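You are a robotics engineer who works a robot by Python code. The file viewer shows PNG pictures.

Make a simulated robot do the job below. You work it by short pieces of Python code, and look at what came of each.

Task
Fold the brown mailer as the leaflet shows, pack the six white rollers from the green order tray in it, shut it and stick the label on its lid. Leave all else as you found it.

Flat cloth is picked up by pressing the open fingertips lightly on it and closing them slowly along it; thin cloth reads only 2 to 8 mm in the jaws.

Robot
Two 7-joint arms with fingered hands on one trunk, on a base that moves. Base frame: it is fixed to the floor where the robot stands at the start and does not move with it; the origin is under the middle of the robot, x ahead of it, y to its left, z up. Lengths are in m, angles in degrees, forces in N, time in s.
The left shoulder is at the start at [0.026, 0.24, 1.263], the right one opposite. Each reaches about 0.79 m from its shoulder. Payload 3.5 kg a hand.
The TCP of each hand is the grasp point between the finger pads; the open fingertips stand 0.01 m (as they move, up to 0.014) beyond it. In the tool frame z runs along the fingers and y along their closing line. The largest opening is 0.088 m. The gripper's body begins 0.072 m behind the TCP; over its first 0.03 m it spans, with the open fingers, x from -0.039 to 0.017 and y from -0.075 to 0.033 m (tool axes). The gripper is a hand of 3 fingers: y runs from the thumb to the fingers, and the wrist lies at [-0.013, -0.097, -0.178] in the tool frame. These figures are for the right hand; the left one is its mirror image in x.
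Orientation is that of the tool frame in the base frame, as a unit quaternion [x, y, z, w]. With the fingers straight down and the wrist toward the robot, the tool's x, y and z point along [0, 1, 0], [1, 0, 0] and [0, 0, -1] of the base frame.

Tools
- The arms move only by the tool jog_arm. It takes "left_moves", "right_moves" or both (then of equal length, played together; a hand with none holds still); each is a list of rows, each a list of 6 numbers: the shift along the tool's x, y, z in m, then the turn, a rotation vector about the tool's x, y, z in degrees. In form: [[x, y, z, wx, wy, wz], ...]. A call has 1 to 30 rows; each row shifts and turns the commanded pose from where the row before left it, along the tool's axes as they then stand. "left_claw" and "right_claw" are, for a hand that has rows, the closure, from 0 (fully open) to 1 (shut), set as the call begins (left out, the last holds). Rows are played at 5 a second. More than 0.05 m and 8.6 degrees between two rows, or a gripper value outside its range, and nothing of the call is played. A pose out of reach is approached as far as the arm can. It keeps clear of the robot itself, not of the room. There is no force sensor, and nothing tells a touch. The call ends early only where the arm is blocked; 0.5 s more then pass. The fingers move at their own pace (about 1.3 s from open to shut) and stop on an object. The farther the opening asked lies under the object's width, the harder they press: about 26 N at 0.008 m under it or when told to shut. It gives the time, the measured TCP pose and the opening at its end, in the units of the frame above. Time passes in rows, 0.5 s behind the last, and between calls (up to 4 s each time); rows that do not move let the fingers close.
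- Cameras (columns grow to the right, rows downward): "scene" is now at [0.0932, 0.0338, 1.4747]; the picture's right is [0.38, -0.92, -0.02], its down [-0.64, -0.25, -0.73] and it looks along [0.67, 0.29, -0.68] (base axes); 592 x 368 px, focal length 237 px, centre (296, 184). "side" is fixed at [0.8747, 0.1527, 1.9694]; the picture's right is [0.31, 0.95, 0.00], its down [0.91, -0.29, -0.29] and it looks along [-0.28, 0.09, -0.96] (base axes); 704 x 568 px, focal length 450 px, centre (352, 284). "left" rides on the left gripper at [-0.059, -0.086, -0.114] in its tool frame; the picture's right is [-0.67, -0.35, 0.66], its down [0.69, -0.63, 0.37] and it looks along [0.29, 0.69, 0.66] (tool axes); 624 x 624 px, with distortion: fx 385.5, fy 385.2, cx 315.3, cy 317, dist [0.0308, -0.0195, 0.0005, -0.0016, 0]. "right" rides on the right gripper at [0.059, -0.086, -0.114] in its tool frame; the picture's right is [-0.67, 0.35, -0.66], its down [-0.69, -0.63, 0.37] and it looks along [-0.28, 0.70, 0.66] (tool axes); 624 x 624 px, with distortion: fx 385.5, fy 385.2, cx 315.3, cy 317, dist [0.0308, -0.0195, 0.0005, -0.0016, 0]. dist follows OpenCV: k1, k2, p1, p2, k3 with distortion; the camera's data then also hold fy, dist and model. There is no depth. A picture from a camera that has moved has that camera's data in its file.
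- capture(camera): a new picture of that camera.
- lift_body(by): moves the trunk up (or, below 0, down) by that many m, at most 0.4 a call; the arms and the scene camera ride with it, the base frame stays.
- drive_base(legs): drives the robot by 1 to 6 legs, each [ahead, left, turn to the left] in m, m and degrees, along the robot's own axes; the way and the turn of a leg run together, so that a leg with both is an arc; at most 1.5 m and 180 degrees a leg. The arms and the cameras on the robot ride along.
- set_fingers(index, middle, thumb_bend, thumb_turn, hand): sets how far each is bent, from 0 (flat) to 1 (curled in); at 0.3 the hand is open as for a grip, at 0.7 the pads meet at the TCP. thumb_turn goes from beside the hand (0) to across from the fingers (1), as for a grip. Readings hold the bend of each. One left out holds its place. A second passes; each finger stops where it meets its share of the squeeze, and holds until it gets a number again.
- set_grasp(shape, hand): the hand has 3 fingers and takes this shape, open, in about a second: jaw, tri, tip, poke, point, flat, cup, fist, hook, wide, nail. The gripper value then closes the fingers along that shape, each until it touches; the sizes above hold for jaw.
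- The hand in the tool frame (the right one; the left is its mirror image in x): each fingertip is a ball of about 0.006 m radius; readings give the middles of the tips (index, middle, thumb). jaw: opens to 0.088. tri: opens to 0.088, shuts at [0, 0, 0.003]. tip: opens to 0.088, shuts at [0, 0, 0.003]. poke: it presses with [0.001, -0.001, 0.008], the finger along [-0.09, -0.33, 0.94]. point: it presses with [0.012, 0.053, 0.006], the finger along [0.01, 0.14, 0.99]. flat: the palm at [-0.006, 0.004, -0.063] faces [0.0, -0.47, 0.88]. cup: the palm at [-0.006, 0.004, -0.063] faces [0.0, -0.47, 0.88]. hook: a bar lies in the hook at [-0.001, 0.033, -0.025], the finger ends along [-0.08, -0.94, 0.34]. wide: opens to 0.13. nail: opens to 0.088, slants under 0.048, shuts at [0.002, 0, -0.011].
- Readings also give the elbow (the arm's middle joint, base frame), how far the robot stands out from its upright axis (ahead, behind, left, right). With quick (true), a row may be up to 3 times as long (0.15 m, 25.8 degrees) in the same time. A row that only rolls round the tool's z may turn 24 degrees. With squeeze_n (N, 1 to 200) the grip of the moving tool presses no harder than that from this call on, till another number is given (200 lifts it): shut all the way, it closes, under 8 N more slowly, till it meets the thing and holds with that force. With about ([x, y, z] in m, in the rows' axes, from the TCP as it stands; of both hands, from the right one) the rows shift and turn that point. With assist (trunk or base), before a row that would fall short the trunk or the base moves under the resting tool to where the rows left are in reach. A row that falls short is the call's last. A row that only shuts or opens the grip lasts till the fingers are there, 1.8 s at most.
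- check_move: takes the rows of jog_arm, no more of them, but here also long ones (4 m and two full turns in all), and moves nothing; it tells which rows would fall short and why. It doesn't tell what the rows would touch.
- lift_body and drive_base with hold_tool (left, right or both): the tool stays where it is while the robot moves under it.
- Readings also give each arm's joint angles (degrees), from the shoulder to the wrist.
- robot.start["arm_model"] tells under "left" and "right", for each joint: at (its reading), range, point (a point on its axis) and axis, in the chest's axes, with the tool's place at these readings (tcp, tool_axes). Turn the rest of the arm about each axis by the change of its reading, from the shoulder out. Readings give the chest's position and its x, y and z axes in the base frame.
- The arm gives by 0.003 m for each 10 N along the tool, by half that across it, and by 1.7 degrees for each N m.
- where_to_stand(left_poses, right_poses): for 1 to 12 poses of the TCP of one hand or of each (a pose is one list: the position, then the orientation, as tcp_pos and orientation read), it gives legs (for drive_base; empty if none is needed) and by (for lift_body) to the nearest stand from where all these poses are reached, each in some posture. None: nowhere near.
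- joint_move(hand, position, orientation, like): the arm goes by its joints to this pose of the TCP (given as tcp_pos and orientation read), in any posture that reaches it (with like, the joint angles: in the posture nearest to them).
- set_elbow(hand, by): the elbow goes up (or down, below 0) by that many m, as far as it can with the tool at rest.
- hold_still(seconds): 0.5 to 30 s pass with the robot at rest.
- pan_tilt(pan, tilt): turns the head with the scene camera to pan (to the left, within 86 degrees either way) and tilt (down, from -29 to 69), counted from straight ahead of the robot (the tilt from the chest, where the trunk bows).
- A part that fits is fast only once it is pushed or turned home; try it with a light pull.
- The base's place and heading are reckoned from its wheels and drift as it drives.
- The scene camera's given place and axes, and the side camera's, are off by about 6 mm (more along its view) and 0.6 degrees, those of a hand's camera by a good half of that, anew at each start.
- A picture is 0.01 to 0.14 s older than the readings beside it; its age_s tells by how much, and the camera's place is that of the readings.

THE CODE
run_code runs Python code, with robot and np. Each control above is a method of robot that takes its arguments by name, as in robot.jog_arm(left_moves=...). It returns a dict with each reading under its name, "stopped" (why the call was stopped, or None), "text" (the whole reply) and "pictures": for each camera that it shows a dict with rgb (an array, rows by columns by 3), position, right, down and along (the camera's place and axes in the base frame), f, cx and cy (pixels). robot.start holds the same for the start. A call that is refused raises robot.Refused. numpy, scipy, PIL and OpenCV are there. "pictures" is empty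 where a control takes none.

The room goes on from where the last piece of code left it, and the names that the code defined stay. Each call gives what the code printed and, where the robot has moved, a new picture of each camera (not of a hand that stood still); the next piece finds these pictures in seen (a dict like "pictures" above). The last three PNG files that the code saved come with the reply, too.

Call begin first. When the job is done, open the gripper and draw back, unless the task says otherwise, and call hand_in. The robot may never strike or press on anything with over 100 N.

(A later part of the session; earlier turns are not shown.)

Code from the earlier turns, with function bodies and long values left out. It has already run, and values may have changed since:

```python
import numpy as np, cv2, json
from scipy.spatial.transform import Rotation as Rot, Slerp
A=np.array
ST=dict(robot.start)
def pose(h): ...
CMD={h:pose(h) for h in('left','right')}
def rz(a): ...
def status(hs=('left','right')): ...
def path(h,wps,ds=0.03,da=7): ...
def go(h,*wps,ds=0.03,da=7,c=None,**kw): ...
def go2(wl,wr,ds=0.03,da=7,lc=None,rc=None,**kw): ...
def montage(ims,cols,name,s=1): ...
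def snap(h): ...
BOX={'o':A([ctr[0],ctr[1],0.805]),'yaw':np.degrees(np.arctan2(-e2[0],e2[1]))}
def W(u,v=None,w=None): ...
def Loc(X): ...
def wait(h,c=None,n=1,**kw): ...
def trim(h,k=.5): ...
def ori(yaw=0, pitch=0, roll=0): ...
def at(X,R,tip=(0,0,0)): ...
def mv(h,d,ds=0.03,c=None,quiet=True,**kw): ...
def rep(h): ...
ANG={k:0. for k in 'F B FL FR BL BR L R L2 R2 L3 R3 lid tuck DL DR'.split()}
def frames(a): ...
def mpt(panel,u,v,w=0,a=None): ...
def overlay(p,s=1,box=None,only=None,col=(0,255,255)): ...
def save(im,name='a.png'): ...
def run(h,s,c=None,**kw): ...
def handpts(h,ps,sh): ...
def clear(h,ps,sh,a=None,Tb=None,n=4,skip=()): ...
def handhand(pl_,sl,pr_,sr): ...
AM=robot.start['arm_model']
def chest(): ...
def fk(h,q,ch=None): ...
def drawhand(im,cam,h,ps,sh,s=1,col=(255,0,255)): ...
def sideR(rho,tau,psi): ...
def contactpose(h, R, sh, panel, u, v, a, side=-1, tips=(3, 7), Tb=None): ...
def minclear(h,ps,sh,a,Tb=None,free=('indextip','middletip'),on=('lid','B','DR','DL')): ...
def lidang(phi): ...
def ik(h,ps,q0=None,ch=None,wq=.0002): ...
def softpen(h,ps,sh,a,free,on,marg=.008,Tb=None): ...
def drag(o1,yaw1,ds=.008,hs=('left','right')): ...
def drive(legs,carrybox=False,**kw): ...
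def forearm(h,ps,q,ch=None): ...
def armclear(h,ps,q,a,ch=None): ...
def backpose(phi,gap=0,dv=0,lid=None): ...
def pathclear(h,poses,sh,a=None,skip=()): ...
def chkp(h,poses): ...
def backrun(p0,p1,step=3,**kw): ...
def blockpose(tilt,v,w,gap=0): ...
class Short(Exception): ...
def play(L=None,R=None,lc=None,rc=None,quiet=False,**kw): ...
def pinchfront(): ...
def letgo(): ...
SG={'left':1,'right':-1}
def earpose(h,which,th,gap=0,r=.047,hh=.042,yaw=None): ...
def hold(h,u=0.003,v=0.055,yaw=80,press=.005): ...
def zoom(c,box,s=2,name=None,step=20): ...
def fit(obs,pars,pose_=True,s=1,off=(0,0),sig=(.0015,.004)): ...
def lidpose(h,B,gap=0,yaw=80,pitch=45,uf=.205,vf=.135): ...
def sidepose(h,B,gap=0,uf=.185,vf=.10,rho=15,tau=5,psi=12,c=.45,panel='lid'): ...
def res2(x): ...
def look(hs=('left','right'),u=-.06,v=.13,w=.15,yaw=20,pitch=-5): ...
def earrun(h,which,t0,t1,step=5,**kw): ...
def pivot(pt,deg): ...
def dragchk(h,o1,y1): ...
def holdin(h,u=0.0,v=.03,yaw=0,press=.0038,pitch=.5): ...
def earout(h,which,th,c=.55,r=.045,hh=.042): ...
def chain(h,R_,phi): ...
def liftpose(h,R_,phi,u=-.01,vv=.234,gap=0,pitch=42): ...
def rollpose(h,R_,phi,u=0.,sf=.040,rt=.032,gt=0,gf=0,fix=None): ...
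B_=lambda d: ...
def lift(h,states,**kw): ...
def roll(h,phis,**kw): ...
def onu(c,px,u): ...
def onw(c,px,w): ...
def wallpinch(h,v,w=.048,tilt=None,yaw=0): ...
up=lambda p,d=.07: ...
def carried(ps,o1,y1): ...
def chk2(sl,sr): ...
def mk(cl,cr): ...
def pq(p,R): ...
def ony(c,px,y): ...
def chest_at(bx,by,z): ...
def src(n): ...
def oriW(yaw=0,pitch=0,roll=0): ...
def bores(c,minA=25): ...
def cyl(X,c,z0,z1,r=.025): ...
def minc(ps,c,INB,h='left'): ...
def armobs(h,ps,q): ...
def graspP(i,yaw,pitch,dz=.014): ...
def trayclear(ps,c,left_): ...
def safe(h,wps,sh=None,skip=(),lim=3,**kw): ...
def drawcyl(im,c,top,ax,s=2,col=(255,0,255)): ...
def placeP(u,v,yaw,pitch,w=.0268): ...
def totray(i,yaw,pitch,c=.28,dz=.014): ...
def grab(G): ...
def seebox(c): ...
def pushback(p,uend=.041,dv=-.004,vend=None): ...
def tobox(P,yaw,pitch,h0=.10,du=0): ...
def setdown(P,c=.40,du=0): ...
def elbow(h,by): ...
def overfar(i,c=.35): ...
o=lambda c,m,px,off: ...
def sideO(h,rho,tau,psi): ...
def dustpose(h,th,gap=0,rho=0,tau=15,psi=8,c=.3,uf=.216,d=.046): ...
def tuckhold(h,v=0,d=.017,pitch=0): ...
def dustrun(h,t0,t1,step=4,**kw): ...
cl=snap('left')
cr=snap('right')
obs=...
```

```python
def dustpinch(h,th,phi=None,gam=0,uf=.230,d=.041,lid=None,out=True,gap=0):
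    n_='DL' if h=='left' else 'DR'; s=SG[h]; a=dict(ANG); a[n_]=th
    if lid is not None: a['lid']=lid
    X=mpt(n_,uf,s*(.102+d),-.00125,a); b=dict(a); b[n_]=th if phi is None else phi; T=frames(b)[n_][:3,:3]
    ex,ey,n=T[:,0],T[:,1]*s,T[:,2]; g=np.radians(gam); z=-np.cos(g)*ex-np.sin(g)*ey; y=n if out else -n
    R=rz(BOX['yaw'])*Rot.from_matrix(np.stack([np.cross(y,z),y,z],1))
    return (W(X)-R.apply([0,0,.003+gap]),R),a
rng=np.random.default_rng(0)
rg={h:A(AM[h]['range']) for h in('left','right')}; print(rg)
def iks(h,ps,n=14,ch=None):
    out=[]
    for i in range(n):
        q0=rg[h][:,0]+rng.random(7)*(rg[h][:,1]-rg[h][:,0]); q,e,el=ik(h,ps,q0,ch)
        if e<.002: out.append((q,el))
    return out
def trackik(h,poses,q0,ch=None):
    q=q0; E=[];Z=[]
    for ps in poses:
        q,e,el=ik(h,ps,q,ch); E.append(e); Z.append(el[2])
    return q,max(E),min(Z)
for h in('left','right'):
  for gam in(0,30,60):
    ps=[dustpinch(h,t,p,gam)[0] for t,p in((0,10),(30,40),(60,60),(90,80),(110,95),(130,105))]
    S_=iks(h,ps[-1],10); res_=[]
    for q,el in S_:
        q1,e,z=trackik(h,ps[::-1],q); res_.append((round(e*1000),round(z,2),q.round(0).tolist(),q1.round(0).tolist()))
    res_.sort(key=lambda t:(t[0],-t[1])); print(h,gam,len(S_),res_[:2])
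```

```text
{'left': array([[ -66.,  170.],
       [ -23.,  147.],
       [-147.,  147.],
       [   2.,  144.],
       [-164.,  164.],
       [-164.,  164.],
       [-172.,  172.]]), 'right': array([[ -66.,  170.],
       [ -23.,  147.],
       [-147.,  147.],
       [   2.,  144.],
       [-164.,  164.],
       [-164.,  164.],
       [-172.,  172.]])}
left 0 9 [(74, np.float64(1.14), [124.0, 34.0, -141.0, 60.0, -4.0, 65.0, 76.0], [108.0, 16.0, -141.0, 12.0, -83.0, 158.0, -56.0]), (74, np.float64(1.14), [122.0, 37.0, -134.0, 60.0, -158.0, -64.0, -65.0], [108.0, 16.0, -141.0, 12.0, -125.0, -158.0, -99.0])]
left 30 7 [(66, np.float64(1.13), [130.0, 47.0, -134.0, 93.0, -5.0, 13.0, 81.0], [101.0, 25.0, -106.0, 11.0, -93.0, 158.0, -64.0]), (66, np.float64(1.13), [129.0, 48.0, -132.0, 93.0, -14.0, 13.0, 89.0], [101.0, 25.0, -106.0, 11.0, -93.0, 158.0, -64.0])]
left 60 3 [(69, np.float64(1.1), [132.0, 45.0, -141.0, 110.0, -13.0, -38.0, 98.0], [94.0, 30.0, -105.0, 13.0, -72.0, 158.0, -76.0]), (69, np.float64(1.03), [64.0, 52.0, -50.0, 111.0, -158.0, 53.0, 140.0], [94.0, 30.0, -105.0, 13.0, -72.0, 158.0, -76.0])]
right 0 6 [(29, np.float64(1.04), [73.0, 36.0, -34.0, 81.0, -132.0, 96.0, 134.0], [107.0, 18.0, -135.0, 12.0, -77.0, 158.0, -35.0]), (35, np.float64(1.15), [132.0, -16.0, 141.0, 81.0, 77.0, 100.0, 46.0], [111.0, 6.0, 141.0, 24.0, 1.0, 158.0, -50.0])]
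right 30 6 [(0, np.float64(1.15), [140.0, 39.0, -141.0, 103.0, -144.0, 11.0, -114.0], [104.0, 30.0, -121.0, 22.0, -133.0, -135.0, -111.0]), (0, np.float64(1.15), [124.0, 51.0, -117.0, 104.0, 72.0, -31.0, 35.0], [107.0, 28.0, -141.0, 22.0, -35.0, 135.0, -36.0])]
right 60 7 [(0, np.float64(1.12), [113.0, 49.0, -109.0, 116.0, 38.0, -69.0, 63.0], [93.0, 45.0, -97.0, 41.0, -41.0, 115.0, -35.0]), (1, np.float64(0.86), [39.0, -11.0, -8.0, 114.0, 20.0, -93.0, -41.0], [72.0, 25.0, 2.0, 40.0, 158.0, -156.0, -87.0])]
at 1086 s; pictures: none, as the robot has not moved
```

```python
def phif(t): return np.interp(t,[0,30,60,80,100],[5,35,55,63,69])
for gam in(60,75,90):
  print('gam',gam); Q={'left':A([60,50,-40,90,130,-40,25.]),'right':A(ST['right_joint angles'])}
  for t in(0,30,60,80,100):
    o_={}
    for h in('left','right'):
        ps,a=dustpinch(h,t,phif(t),gam,out=False,lid=0); q,e,el=ik(h,ps,Q[h]); Q[h]=q; o_[h]=ps
        print('  ',t,h[0],round(e*1000),q.round(0),el.round(2),armobs(h,ps,q),clear(h,ps,1.,a,n=2,skip=('indextip','middletip','thumbtip')))
    print('     hh',handhand(o_['left'],1.,o_['right'],1.))
```

```text
gam 60
   0 l 0 [ 62.  55. -45.  77. 124. -41.  36.] [0.64 0.52 1.04] leaf 181 disp 79 arm-DL:146 index-DL:4 thumb-DL:4
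   0 r 0 [ 39.  43. -16. 107.  65. -58.  91.] [ 0.31 -0.26  0.93] leaf 754 disp 427 arm-DR:145 index-DR:4 thumb-DR:4
     hh indextip/indextip:271
   30 l 0 [ 50.  56. -37. 107.  45. -49. 123.] [0.61 0.55 1.  ] leaf 224 disp 54 arm-table:157 index-DL:4 thumb-DL:4
   30 r 0 [ 33.  20. -14. 122.  26. -91. 125.] [ 0.32 -0.15  0.86] leaf 670 disp 338 arm-table:136 index-DR:4 thumb-DR:4
     hh thumbtip/thumbtip:255
   60 l 0 [ 45.  40. -32. 116.  31. -86. 148.] [0.6  0.5  0.94] leaf 223 disp -7 arm-table:94 thumb-DL:3 index-DL:5
   60 r 0 [  34.    3.  -21.  120.    1. -107.  139.] [ 0.35 -0.07  0.85] leaf 596 disp 260 arm-table:115 thumb-DR:3 index-DR:5
     hh cam/cam:136
   80 l 0 [  45.   31.  -31.  117.   26. -100.  154.] [0.59 0.46 0.91] leaf 231 disp -42 arm-table:70 thumb-DL:2 index-DL:6
   80 r 0 [  36.   -3.  -23.  115.   -8. -112.  146.] [ 0.36 -0.04  0.85] leaf 559 disp 226 arm-table:107 thumb-DR:2 index-DR:6
     hh cam/cam:74
   100 l 0 [  46.   23.  -31.  115.   21. -109.  158.] [0.58 0.42 0.9 ] leaf 246 disp -55 arm-table:55 thumb-DL:-1 index-DL:6
   100 r 0 [  38.   -8.  -24.  109.  -15. -115.  151.] [ 0.37 -0.01  0.86] leaf 528 disp 200 arm-table:102 thumb-DR:-1 index-DR:6
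     hh cam/cam:20
gam 75
   0 l 0 [ 54.  49. -34.  72. 137. -44.  25.] [0.63 0.51 0.99] leaf 157 disp 33 arm-table:149 index-DL:4 thumb-DL:5
   0 r 0 [ 31.  22.   2. 104.  71. -59.  71.] [ 0.31 -0.17  0.86] leaf 756 disp 412 arm-table:117 index-DR:4 thumb-DR:5
     hh thumbtip/thumbtip:273
   30 l 0 [ 35.  37. -16. 104.  44. -41. 103.] [0.56 0.52 0.9 ] leaf 214 disp -27 arm-table:61 index-DL:4 thumb-DL:5
   30 r 0 [ 23.  -9.   3. 121.  16. -64.  89.] [ 0.3  -0.01  0.83] leaf 667 disp 291 arm-table:115 index-DR:4 thumb-DR:5
     hh thumbtip/thumbtip:255
   60 l 0 [ 29.  14. -11. 115.  12. -63. 119.] [0.5  0.43 0.84] leaf 285 disp -55 arm-table:-1 thumb-DL:3 index-DL:5
   60 r 0 [ 20. -17. -11. 119. -26. -64. 117.] [0.29 0.04 0.83] leaf 589 disp 225 arm-table:114 thumb-DR:3 index-DR:5
     hh cam/cam:170
   80 l 0 [ 28.   4. -12. 116.  -2. -68. 123.] [0.47 0.39 0.83] leaf 325 disp -55 arm-table:3 thumb-DL:1 index-DL:6
   80 r 0 [ 22. -17. -18. 115. -39. -73. 133.] [0.3  0.04 0.84] leaf 550 disp 198 arm-table:108 thumb-DR:1 index-DR:6
     hh cam/cam:101
   100 l 0 [ 28.  -2. -15. 114. -14. -71. 128.] [0.46 0.36 0.83] leaf 354 disp -55 arm-table:16 thumb-DL:-1 index-DL:7
   100 r 0 [ 26. -17. -21. 109. -44. -82. 146.] [0.32 0.04 0.84] leaf 516 disp 176 arm-table:101 thumb-DR:-1 index-DR:7
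     hh cam/cam:41
gam 90
   0 l 0 [ 49.  39. -23.  66. 147. -50.  19.] [0.61 0.49 0.95] leaf 144 disp -12 arm-table:106 index-DL:4 thumb-DL:5
   0 r 0 [ 28.  27.  -5. 100.  83. -35.  59.] [ 0.28 -0.19  0.86] leaf 748 disp 421 arm-table:92 index-DR:4 thumb-DR:5
     hh thumbtip/thumbtip:273
   30 l 0 [ 29.  14.   2. 100.  61. -38.  68.] [0.5  0.44 0.84] leaf 219 disp -55 arm-table:1 index-DL:4 thumb-DL:5
   30 r 0 [ 18. -17.   8. 117.  25. -41.  71.] [0.29 0.03 0.83] leaf 656 disp 271 arm-table:93 index-DR:4 thumb-DR:5
     hh thumbtip/thumbtip:255
   60 l 0 [ 24. -17.  11. 111.  24. -39.  70.] [0.41 0.31 0.83] leaf 299 disp -52 arm-table:31 thumb-DL:3 index-DL:5
   60 r 0 [ 14. -17. -11. 115. -42. -41. 129.] [0.27 0.05 0.83] leaf 578 disp 224 arm-F:87 thumb-DR:3 index-DR:5
     hh cam/cam:195
   80 l 0 [ 20. -17.   2. 111.  -6. -34.  94.] [0.39 0.31 0.83] leaf 338 disp -38 arm-table:36 thumb-DL:1 index-DL:7
   80 r 0 [ 16. -17. -18. 110. -58. -53. 149.] [0.28 0.05 0.83] leaf 537 disp 192 arm-table:85 thumb-DR:1 index-DR:7
     hh cam/cam:121
   100 l 0 [ 20. -17.  -5. 110. -31. -36. 118.] [0.39 0.31 0.83] leaf 371 disp -22 arm-table:40 thumb-DL:-2 index-DL:7
   100 r 0 [ 20. -17. -21. 105. -64. -64. 161.] [0.3  0.05 0.83] leaf 503 disp 166 arm-table:78 thumb-DR:-2 index-DR:7
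     hh wrist/wrist:54
at 1086 s; pictures: none, as the robot has not moved
```

```python
ROLL=[(.038,-.0545),(.039,.004),(.040,.06),(-.018,-.058),(-.0195,.002),(-.02,.059)]
PL=at([-.005,.1095,.056],ori(-90,0)); PR=at([-.005,-.1095,.056],ori(90,0))
print(minc(PL,.6,ROLL),minc(PR,.6,ROLL,'right'))
trim('left');trim('right')
safe('left',[at([-.03,.06,.30],ori(-25,0)),at([-.04,.11,.20],ori(-70,0)),up(PL,.06)],.6,c=.6,quiet=True)
safe('right',[(CMD['right'][0]+B_([-.06,-.03,.02]),CMD['right'][1]),at([-.03,-.16,.15],ori(90,20)),up(PR,.06)],.6,c=.6,quiet=True)
status(); print(ST['left_elbow'],ST['right_elbow'])
o0=BOX['o'][:2].copy(); y0=BOX['yaw']; o1=A([.68,-.07])
for h,P_ in(('left',PL),('right',PR)):
    print(chkp(h,path(h,[P_])+[carried(P_,o0+(o1-o0)*t,y0+(0-y0)*t) for t in np.linspace(0,1,12)[1:]]))
cl=snap('left');cr=snap('right'); save(montage([overlay(cl,1),overlay(cr,1)],2,'a.png') if False else np.hstack([overlay(cl,1),overlay(cr,1)]),'a.png')
```

```text
(np.float64(6.9), 'indextip', 'roller5') (np.float64(6.9), 'indextip', 'roller3')
clear indextip-tuck:24 at 0/16
clear indextip-DR:34 at 0/20
left p [0.7913 0.1521 0.9177] err mm [-0.8  2.4 -0.8] rot [-0.2  0.1  0. ] w 0.0351 J [79.7, 48.2, -58.0, 72.0, 140.1, -90.7, -37.7]
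right p [ 0.6897 -0.042   0.9174] err mm [ 2.5  0.5 -1.1] rot [-0.1 -0.3 -0.1] w 0.0344 J [59.5, 36.1, -26.1, 92.7, 109.9, -103.6, 1.2]
[0.6636, 0.4576, 1.0843] [0.4037, -0.221, 0.9812]
every row is in reach
every row is in reach
at 1095 s; pictures: scene, right, left, side, a.png
```

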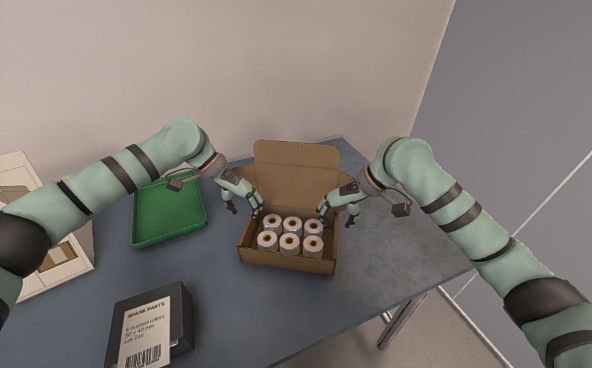

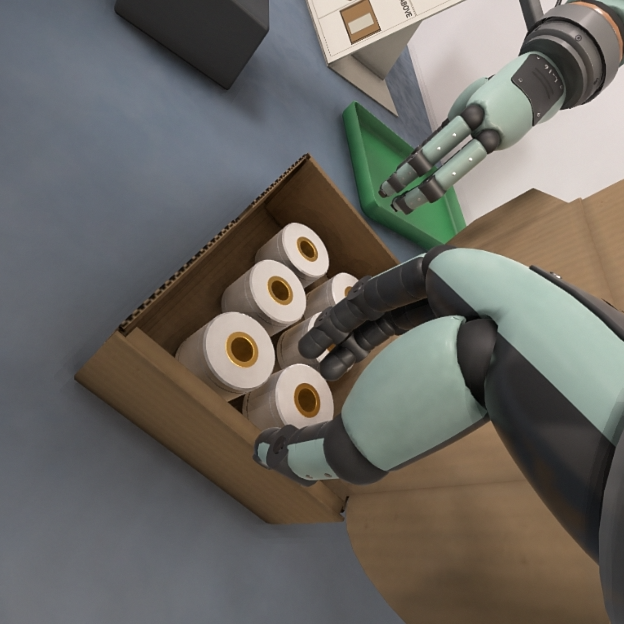

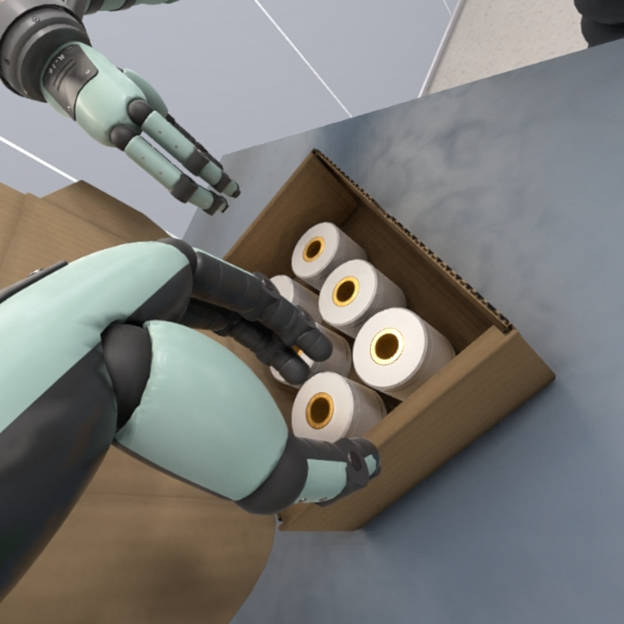

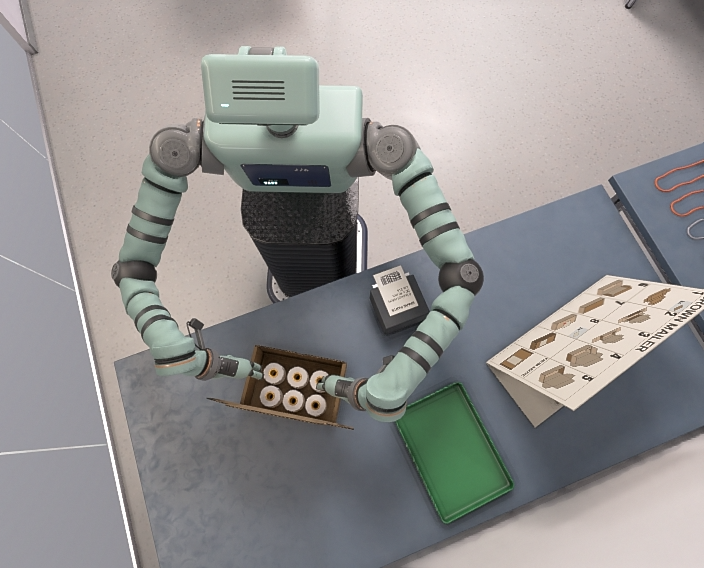

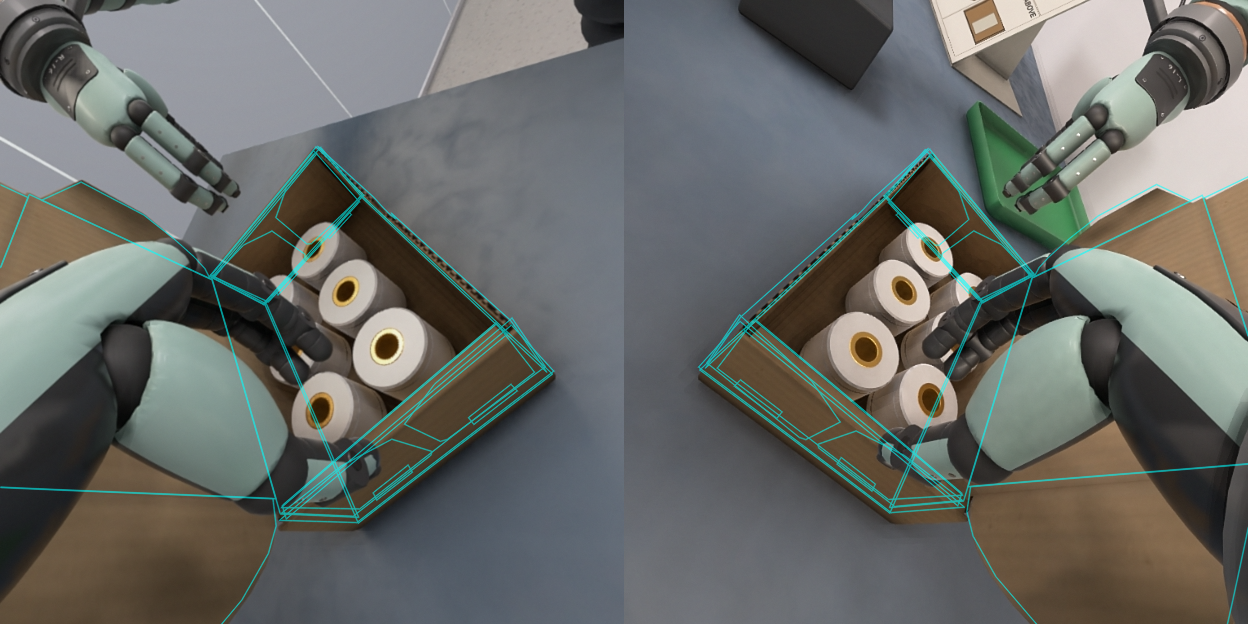

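```python
PL=at([-.005,.1085,.055],ori(-90,0)); PR=at([-.005,-.1085,.055],ori(90,0))
trim('left');trim('right')
go2([PL],[PR],ds=.012,quiet=True)
play([CMD['left']]*2,[CMD['right']]*2,lc=1,rc=1,quiet=True,squeeze_n=12)
rep('left');rep('right')
drag([.68,-.07],0)
rep('left');rep('right'); print(ST['left_elbow'],ST['right_elbow'])
play([CMD['left']]*2,[CMD['right']]*2,lc=.6,rc=.6,quiet=True)
go2([up(CMD['left'],.06)],[up(CMD['right'],.06)],ds=.015)
cl=snap('left');cr=snap('right'); save(np.hstack([overlay(cl,1),overlay(cr,1)]),'a.png')
```

```text
l cmd [ -5.  108.5  55. ] err [ 0.7  0.6 -0.1] tips [[-10.5, 102.0, 50.7], [5.6, 103.0, 52.1], [-4.4, 119.7, 52.4]] bend [0.68, 0.69, 0.66, 1.0]
r cmd [  -5.  -108.5   55. ] err [-0.6 -0.3  1.6] tips [[-11.4, -103.2, 53.6], [4.4, -101.9, 51.9], [-5.7, -120.4, 53.5]] bend [0.7, 0.69, 0.67, 1.0]
left p [0.6764 0.0375 0.8572] err mm [ 1.4 -1.  -0.3] rot [-0.1 -0.   0.1] w 0.0048 J [80.5, 41.3, -72.3, 98.3, 91.7, -56.3, 17.9]
right p [ 0.675  -0.1781  0.8582] err mm [0.  0.4 0.7] rot [ 0.2  0.1 -0.2] w 0.0019 J [61.9, 39.6, -24.2, 61.0, 133.3, -125.9, -40.7]
l cmd [ -5.  108.5  55. ] err [ 1.4 -1.  -0.3] tips [[-10.7, 101.4, 50.6], [6.3, 101.4, 51.9], [-3.4, 118.8, 53.1]] bend [0.69, 0.7, 0.66, 1.0]
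r cmd [  -5.  -108.5   55. ] err [0.  0.4 0.7] tips [[-9.5, -101.5, 53.0], [5.0, -101.2, 51.0], [-4.8, -118.4, 52.6]] bend [0.69, 0.68, 0.68, 1.0]
[0.6672, 0.4242, 1.0671] [0.4021, -0.2359, 0.9979]
left p [0.6762 0.038  0.9173] err mm [ 1.2 -0.5 -0.2] rot [-0.1 -0.   0.1] w 0.0333 J [86.7, 44.1, -70.0, 100.8, 99.4, -61.3, 20.6]
right p [ 0.6724 -0.1796  0.9174] err mm [-2.6 -1.1 -0.1] rot [0.2 0.2 0.1] w 0.0319 J [67.0, 44.2, -26.9, 64.1, 142.4, -129.7, -33.3]
at 1106 s; pictures: scene, right, left, side, a.png
```

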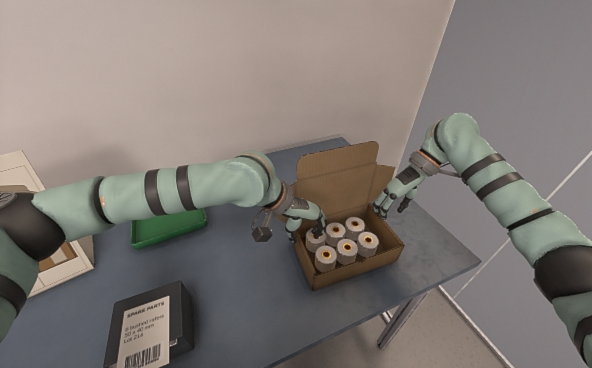

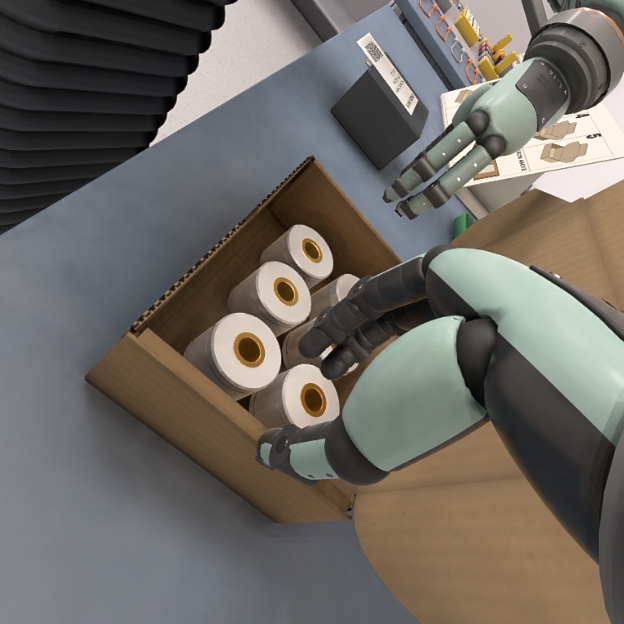

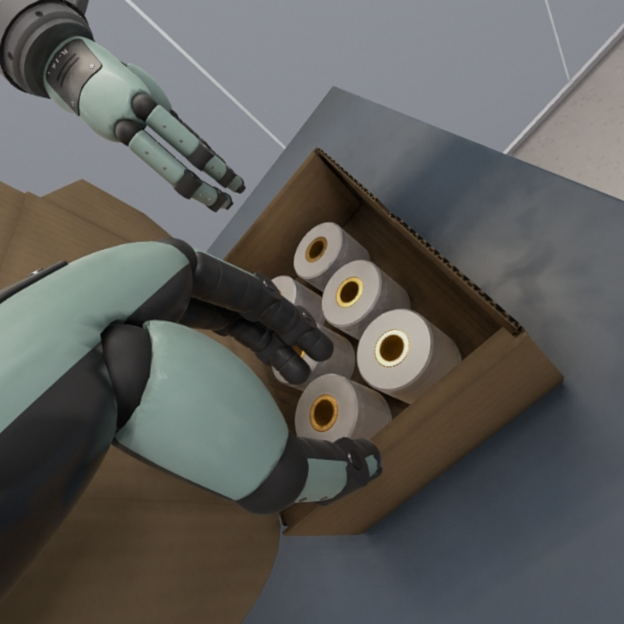

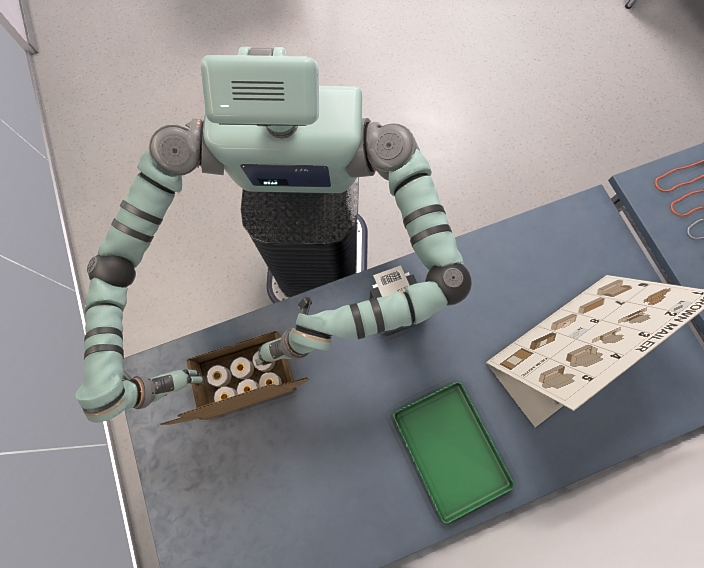

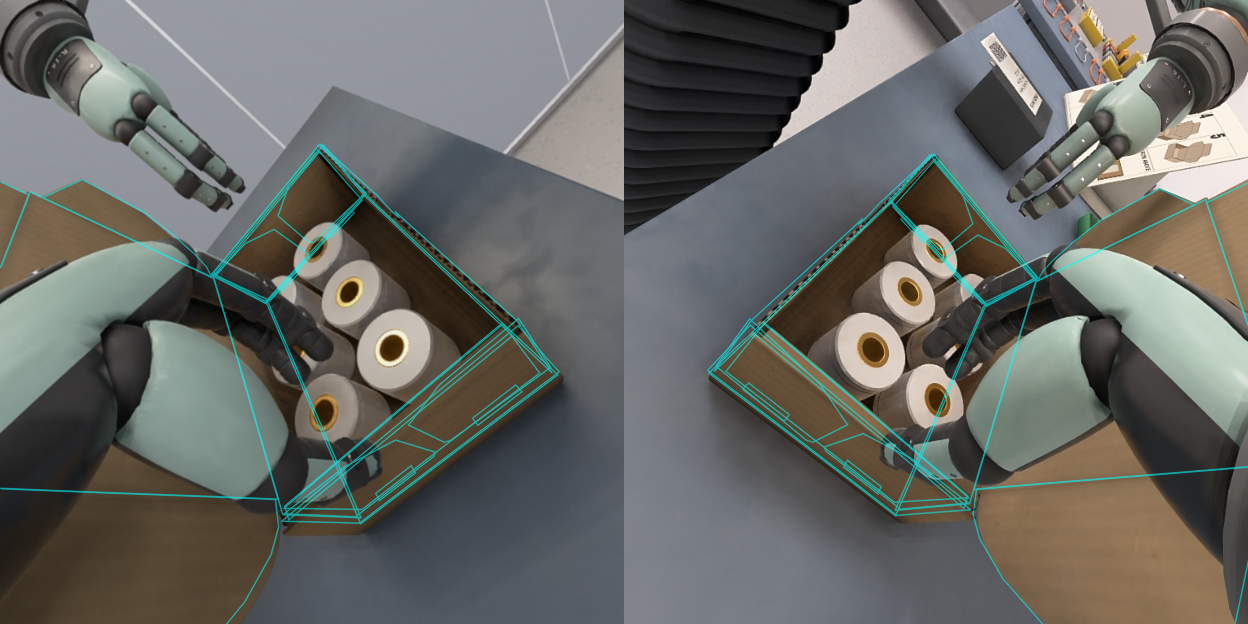

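```python
trim('left');trim('right')
go2([at([-.06,.15,.17],ori(-70,10))],[at([-.09,-.13,.17],ori(60,10))],quiet=True)
drive([[-.10,0,0]])
b=A(ST['robot x, y, heading']); drive([[0,0,-b[2]]])
b=A(ST['robot x, y, heading']); d=rz(-b[2]).apply([*(A([.10,-.07])-b[:2]),0]); print(d,Loc(pose('left')[0]),Loc(pose('right')[0]))
drive([[d[0],d[1],0]])
status(); print(ST['chest position'],ST['left_elbow'],ST['right_elbow'],Loc(pose('left')[0]),Loc(pose('right')[0]))
```

```text
base [  0.1165   0.248  -18.9   ] None
base [ 0.1162  0.252  -0.2   ] None
[-0.0151 -0.3221  0.    ] [-0.134   0.321   0.1699] [-0.0694  0.0474  0.1695]
base [ 0.1021 -0.08   -0.4   ] None
left p [ 0.5319 -0.078   0.9723] err mm [0. 0. 0.] rot [0. 0. 0.] w 0.0333 J [86.8, 56.0, -67.1, 130.6, 73.8, -67.5, 71.0]
right p [ 0.594  -0.3516  0.974 ] err mm [0. 0. 0.] rot [0. 0. 0.] w 0.0319 J [42.8, 60.8, -6.5, 97.3, 137.8, -104.8, -13.7]
[0.1283, -0.0777, 1.118] [0.4448, 0.3147, 1.1273] [0.3311, -0.5578, 1.0108] [-0.1481 -0.008   0.1698] [-0.086  -0.2816  0.1715]
at 1114 s; pictures: scene, right, left, side
```

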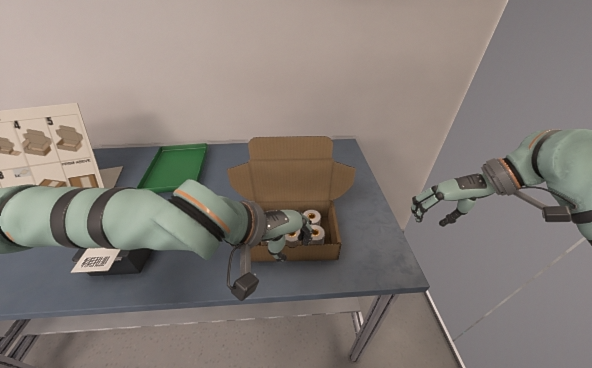

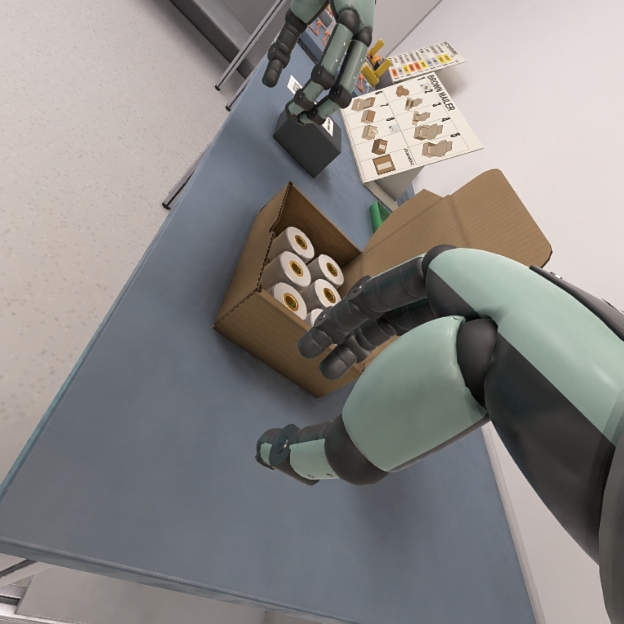

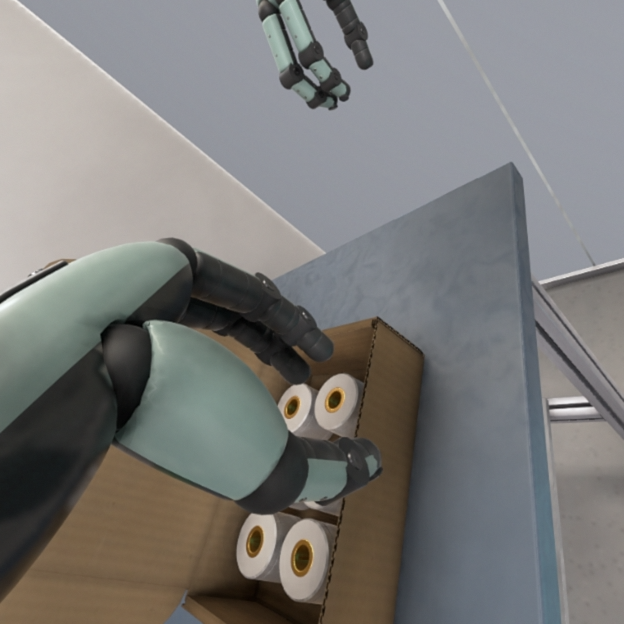

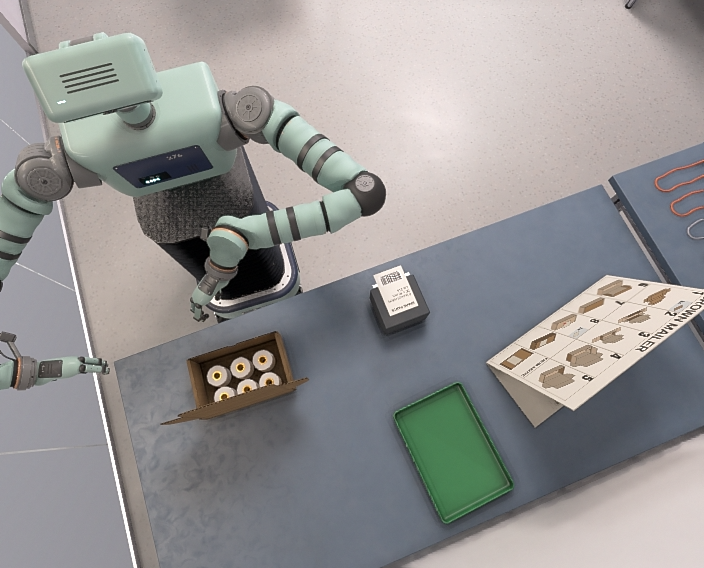

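```python
GAM=68
def DP(h,t,gap=0,phi=None): return dustpinch(h,t,phif(t) if phi is None else phi,GAM,out=False,lid=ANG['lid'],gap=gap)[0]
safe('left',[at([-.09,.17,.19],ori(-70,20)),DP('left',0,.075)],.4,c=.4,quiet=True)
safe('right',[DP('right',0,.075)],.4,c=.4,quiet=True)
status(); print(ST['left_elbow'],ST['right_elbow'])
cl=snap('left');cr=snap('right'); save(overlay(cl,2),'a.png'); save(overlay(cr,2),'b.png')
for h in('left','right'): print(chkp(h,path(h,[DP(h,0)])+[DP(h,t) for t in range(5,101,5)]))
```

```text
clear indextip-DL:35 at 17/21
clear indextip-DR:52 at 12/15
left p [0.7479 0.1436 0.9871] err mm [-1.7 -1.4 -2.6] rot [ 0.2 -0.2 -0.3] w 0.0526 J [60.1, 69.2, -49.5, 82.2, 142.1, -31.2, 28.6]
right p [ 0.7514 -0.2881  0.9869] err mm [ 1.8 -3.1 -2.8] rot [0.5 0.  0. ] w 0.0546 J [48.1, 51.0, -18.3, 81.6, 110.6, -50.9, 51.5]
[0.364, 0.3952, 1.0722] [0.3656, -0.5165, 0.9853]
every row is in reach
every row is in reach
at 1123 s; pictures: scene, right, left, side, a.png, b.png
```

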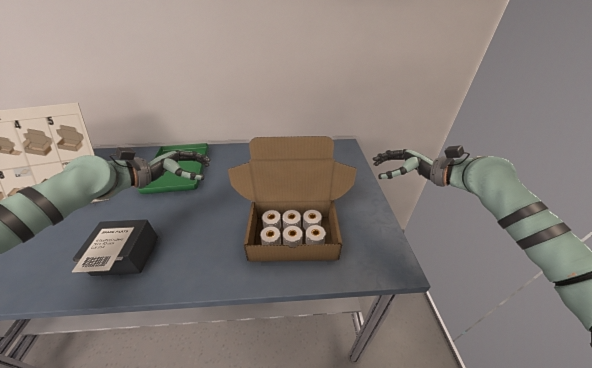

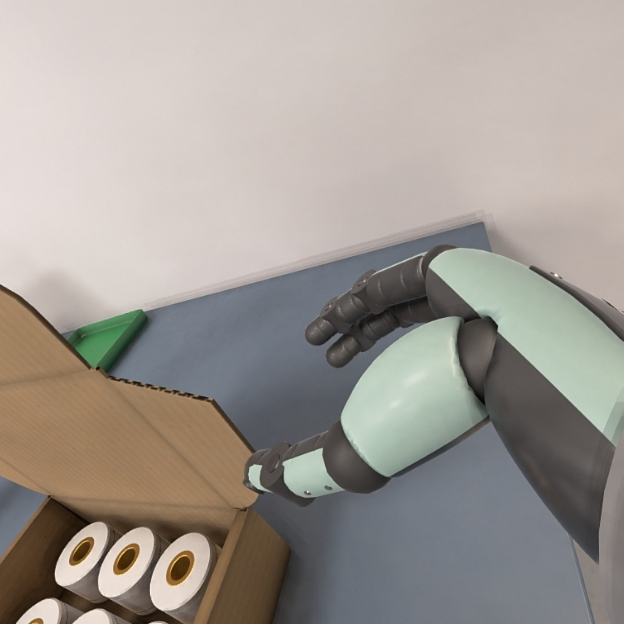

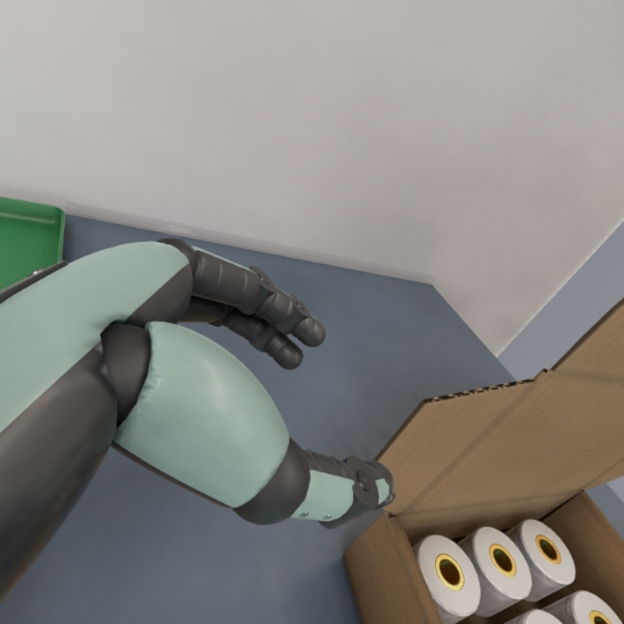

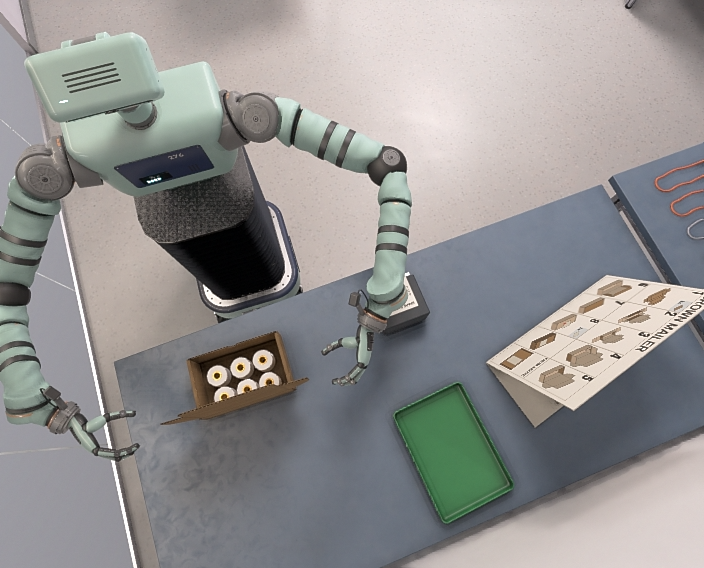

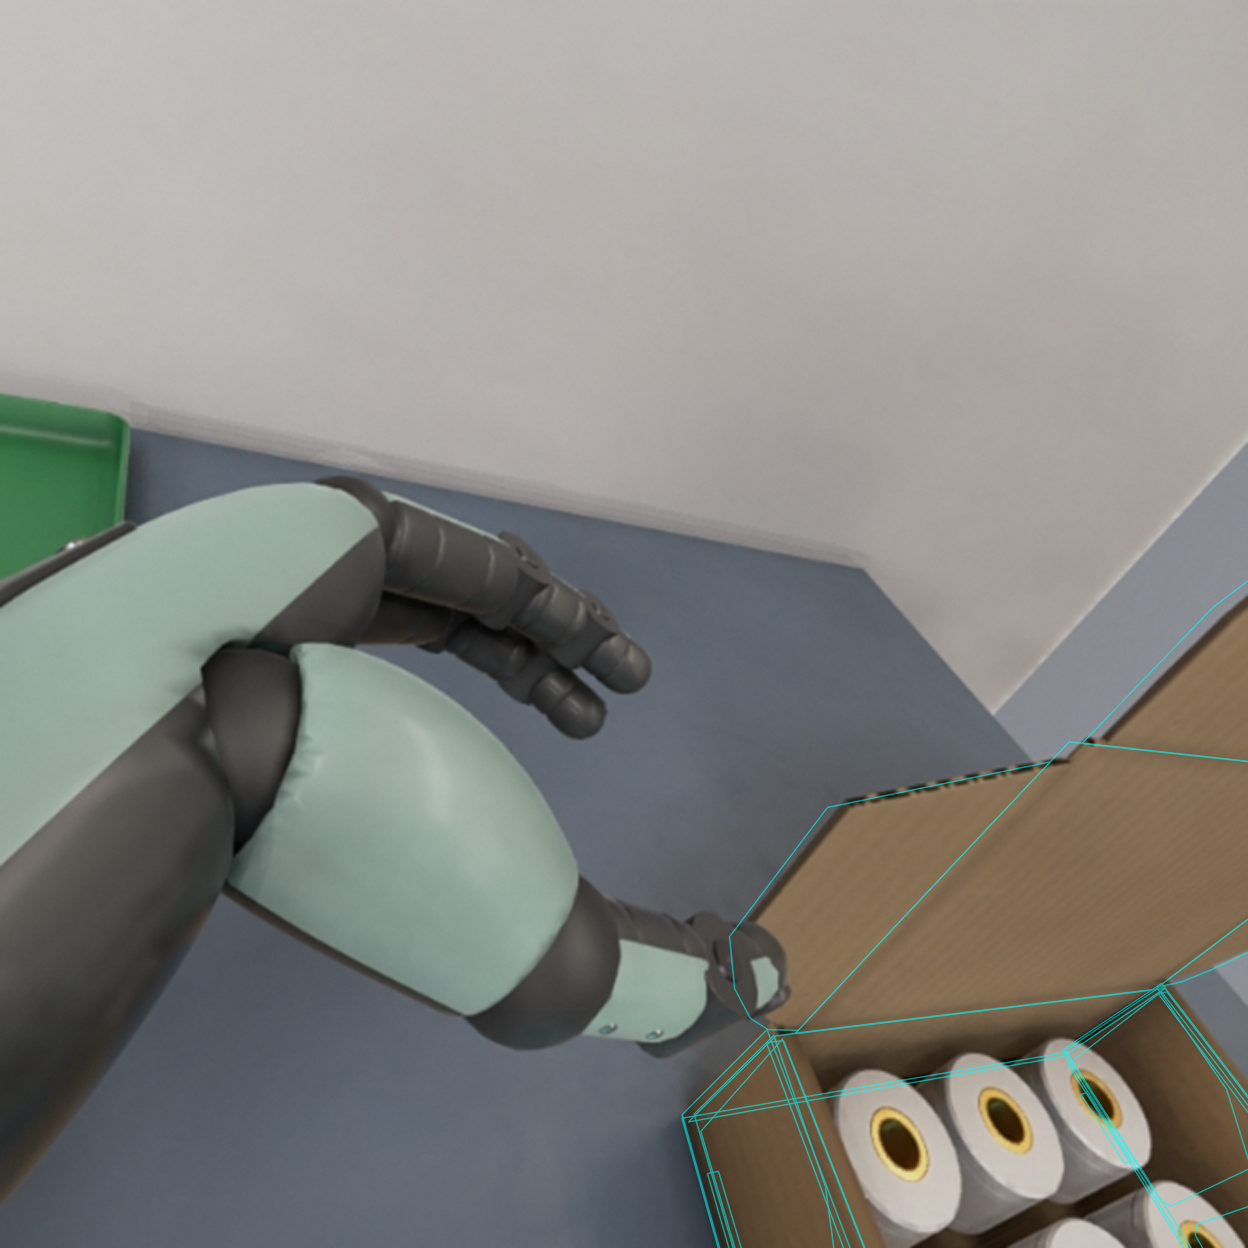

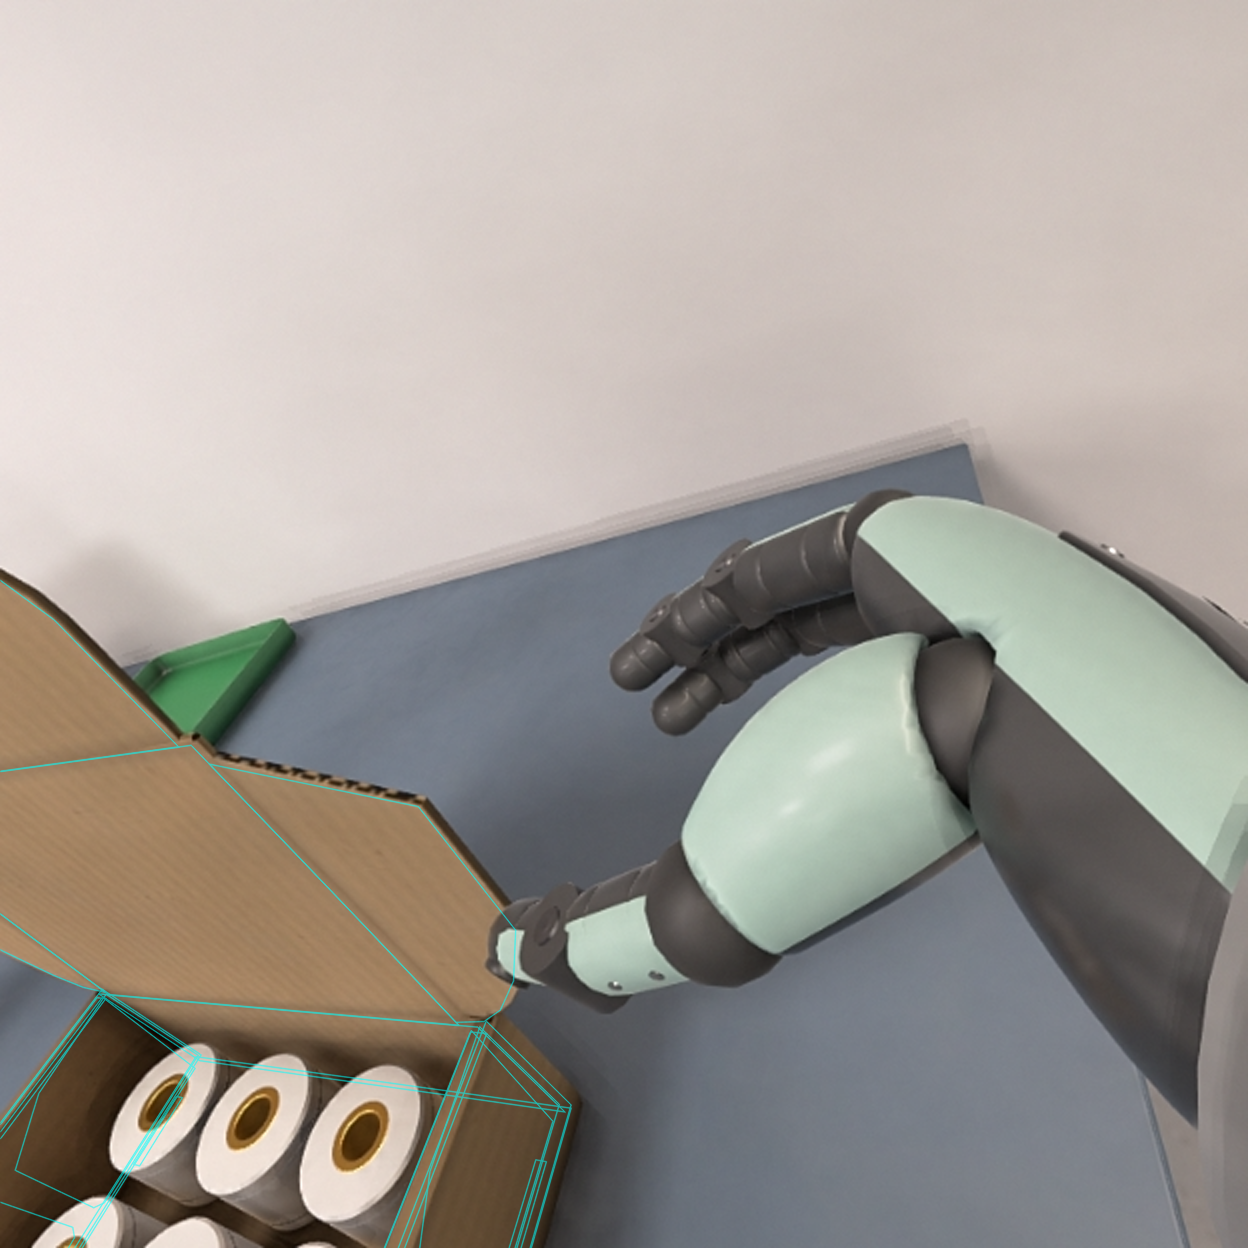

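```python
obs=[(cl,('DL',.25,.16),(851,805)),(cl,('lid',.277,.102),(1091,743)),(cl,('L',.0725,.113,-.002),(688,1113)),(cl,('B',.139,-.11),(1168,984)),
(cr,('DR',.25,-.16),(420,803)),(cr,('lid',.277,-.102),(195,740)),(cr,('R',.0725,-.113,-.002),(581,1101)),(cr,('B',.139,.11),(101,991))]
fit(obs,['lid','DL','DR'],s=2)
trim('left');trim('right')
go2([DP('left',0,.02),DP('left',0)],[DP('right',0,.02),DP('right',0)],ds=.015,quiet=True); trim('left');trim('right')
go2([DP('left',0)],[DP('right',0)],quiet=True)
rep('left');rep('right'); print(ST['left_elbow'],ST['right_elbow'])
cl=snap('left');cr=snap('right'); save(np.hstack([overlay(cl,2,(250,200,624,624)),overlay(cr,2,(0,200,374,624))]),'a.png')
```

```text
box [ 0.6805 -0.0744  0.8025] 0.36 {'lid': '-1.7±0.3', 'DL': '-0.7±0.8', 'DR': '2.7±0.9'} res [-1.   0.7 -0.3  0.2  0.5 -0.5  1.1 -0.3  1.   0.7 -0.2 -0.2 -0.1 -0.6 -0.5  0.2]
  cam [-1.9  1.2  0.6] [-0.01  0.1  -0.12]
  cam [1.5 0.9 0. ] [-0.03 -0.03 -0.03]
l cmd [ 73.7 145.8 158.9] err [ 1.4 -0.9 -0.2] tips [[107.6, 142.6, 160.7], [105.6, 148.7, 148.6], [42.9, 139.6, 158.0]] bend [0.46, 0.46, 0.47, 1.0]
r cmd [  73.7 -145.8  158.9] err [ 0.4 -0.9  0.3] tips [[106.6, -144.3, 161.2], [106.0, -149.8, 146.4], [41.5, -140.8, 157.9]] bend [0.46, 0.46, 0.44, 1.0]
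[0.392, 0.3695, 1.0662] [0.3836, -0.4875, 0.9712]
at 1126 s; pictures: scene, right, left, side, a.png
```

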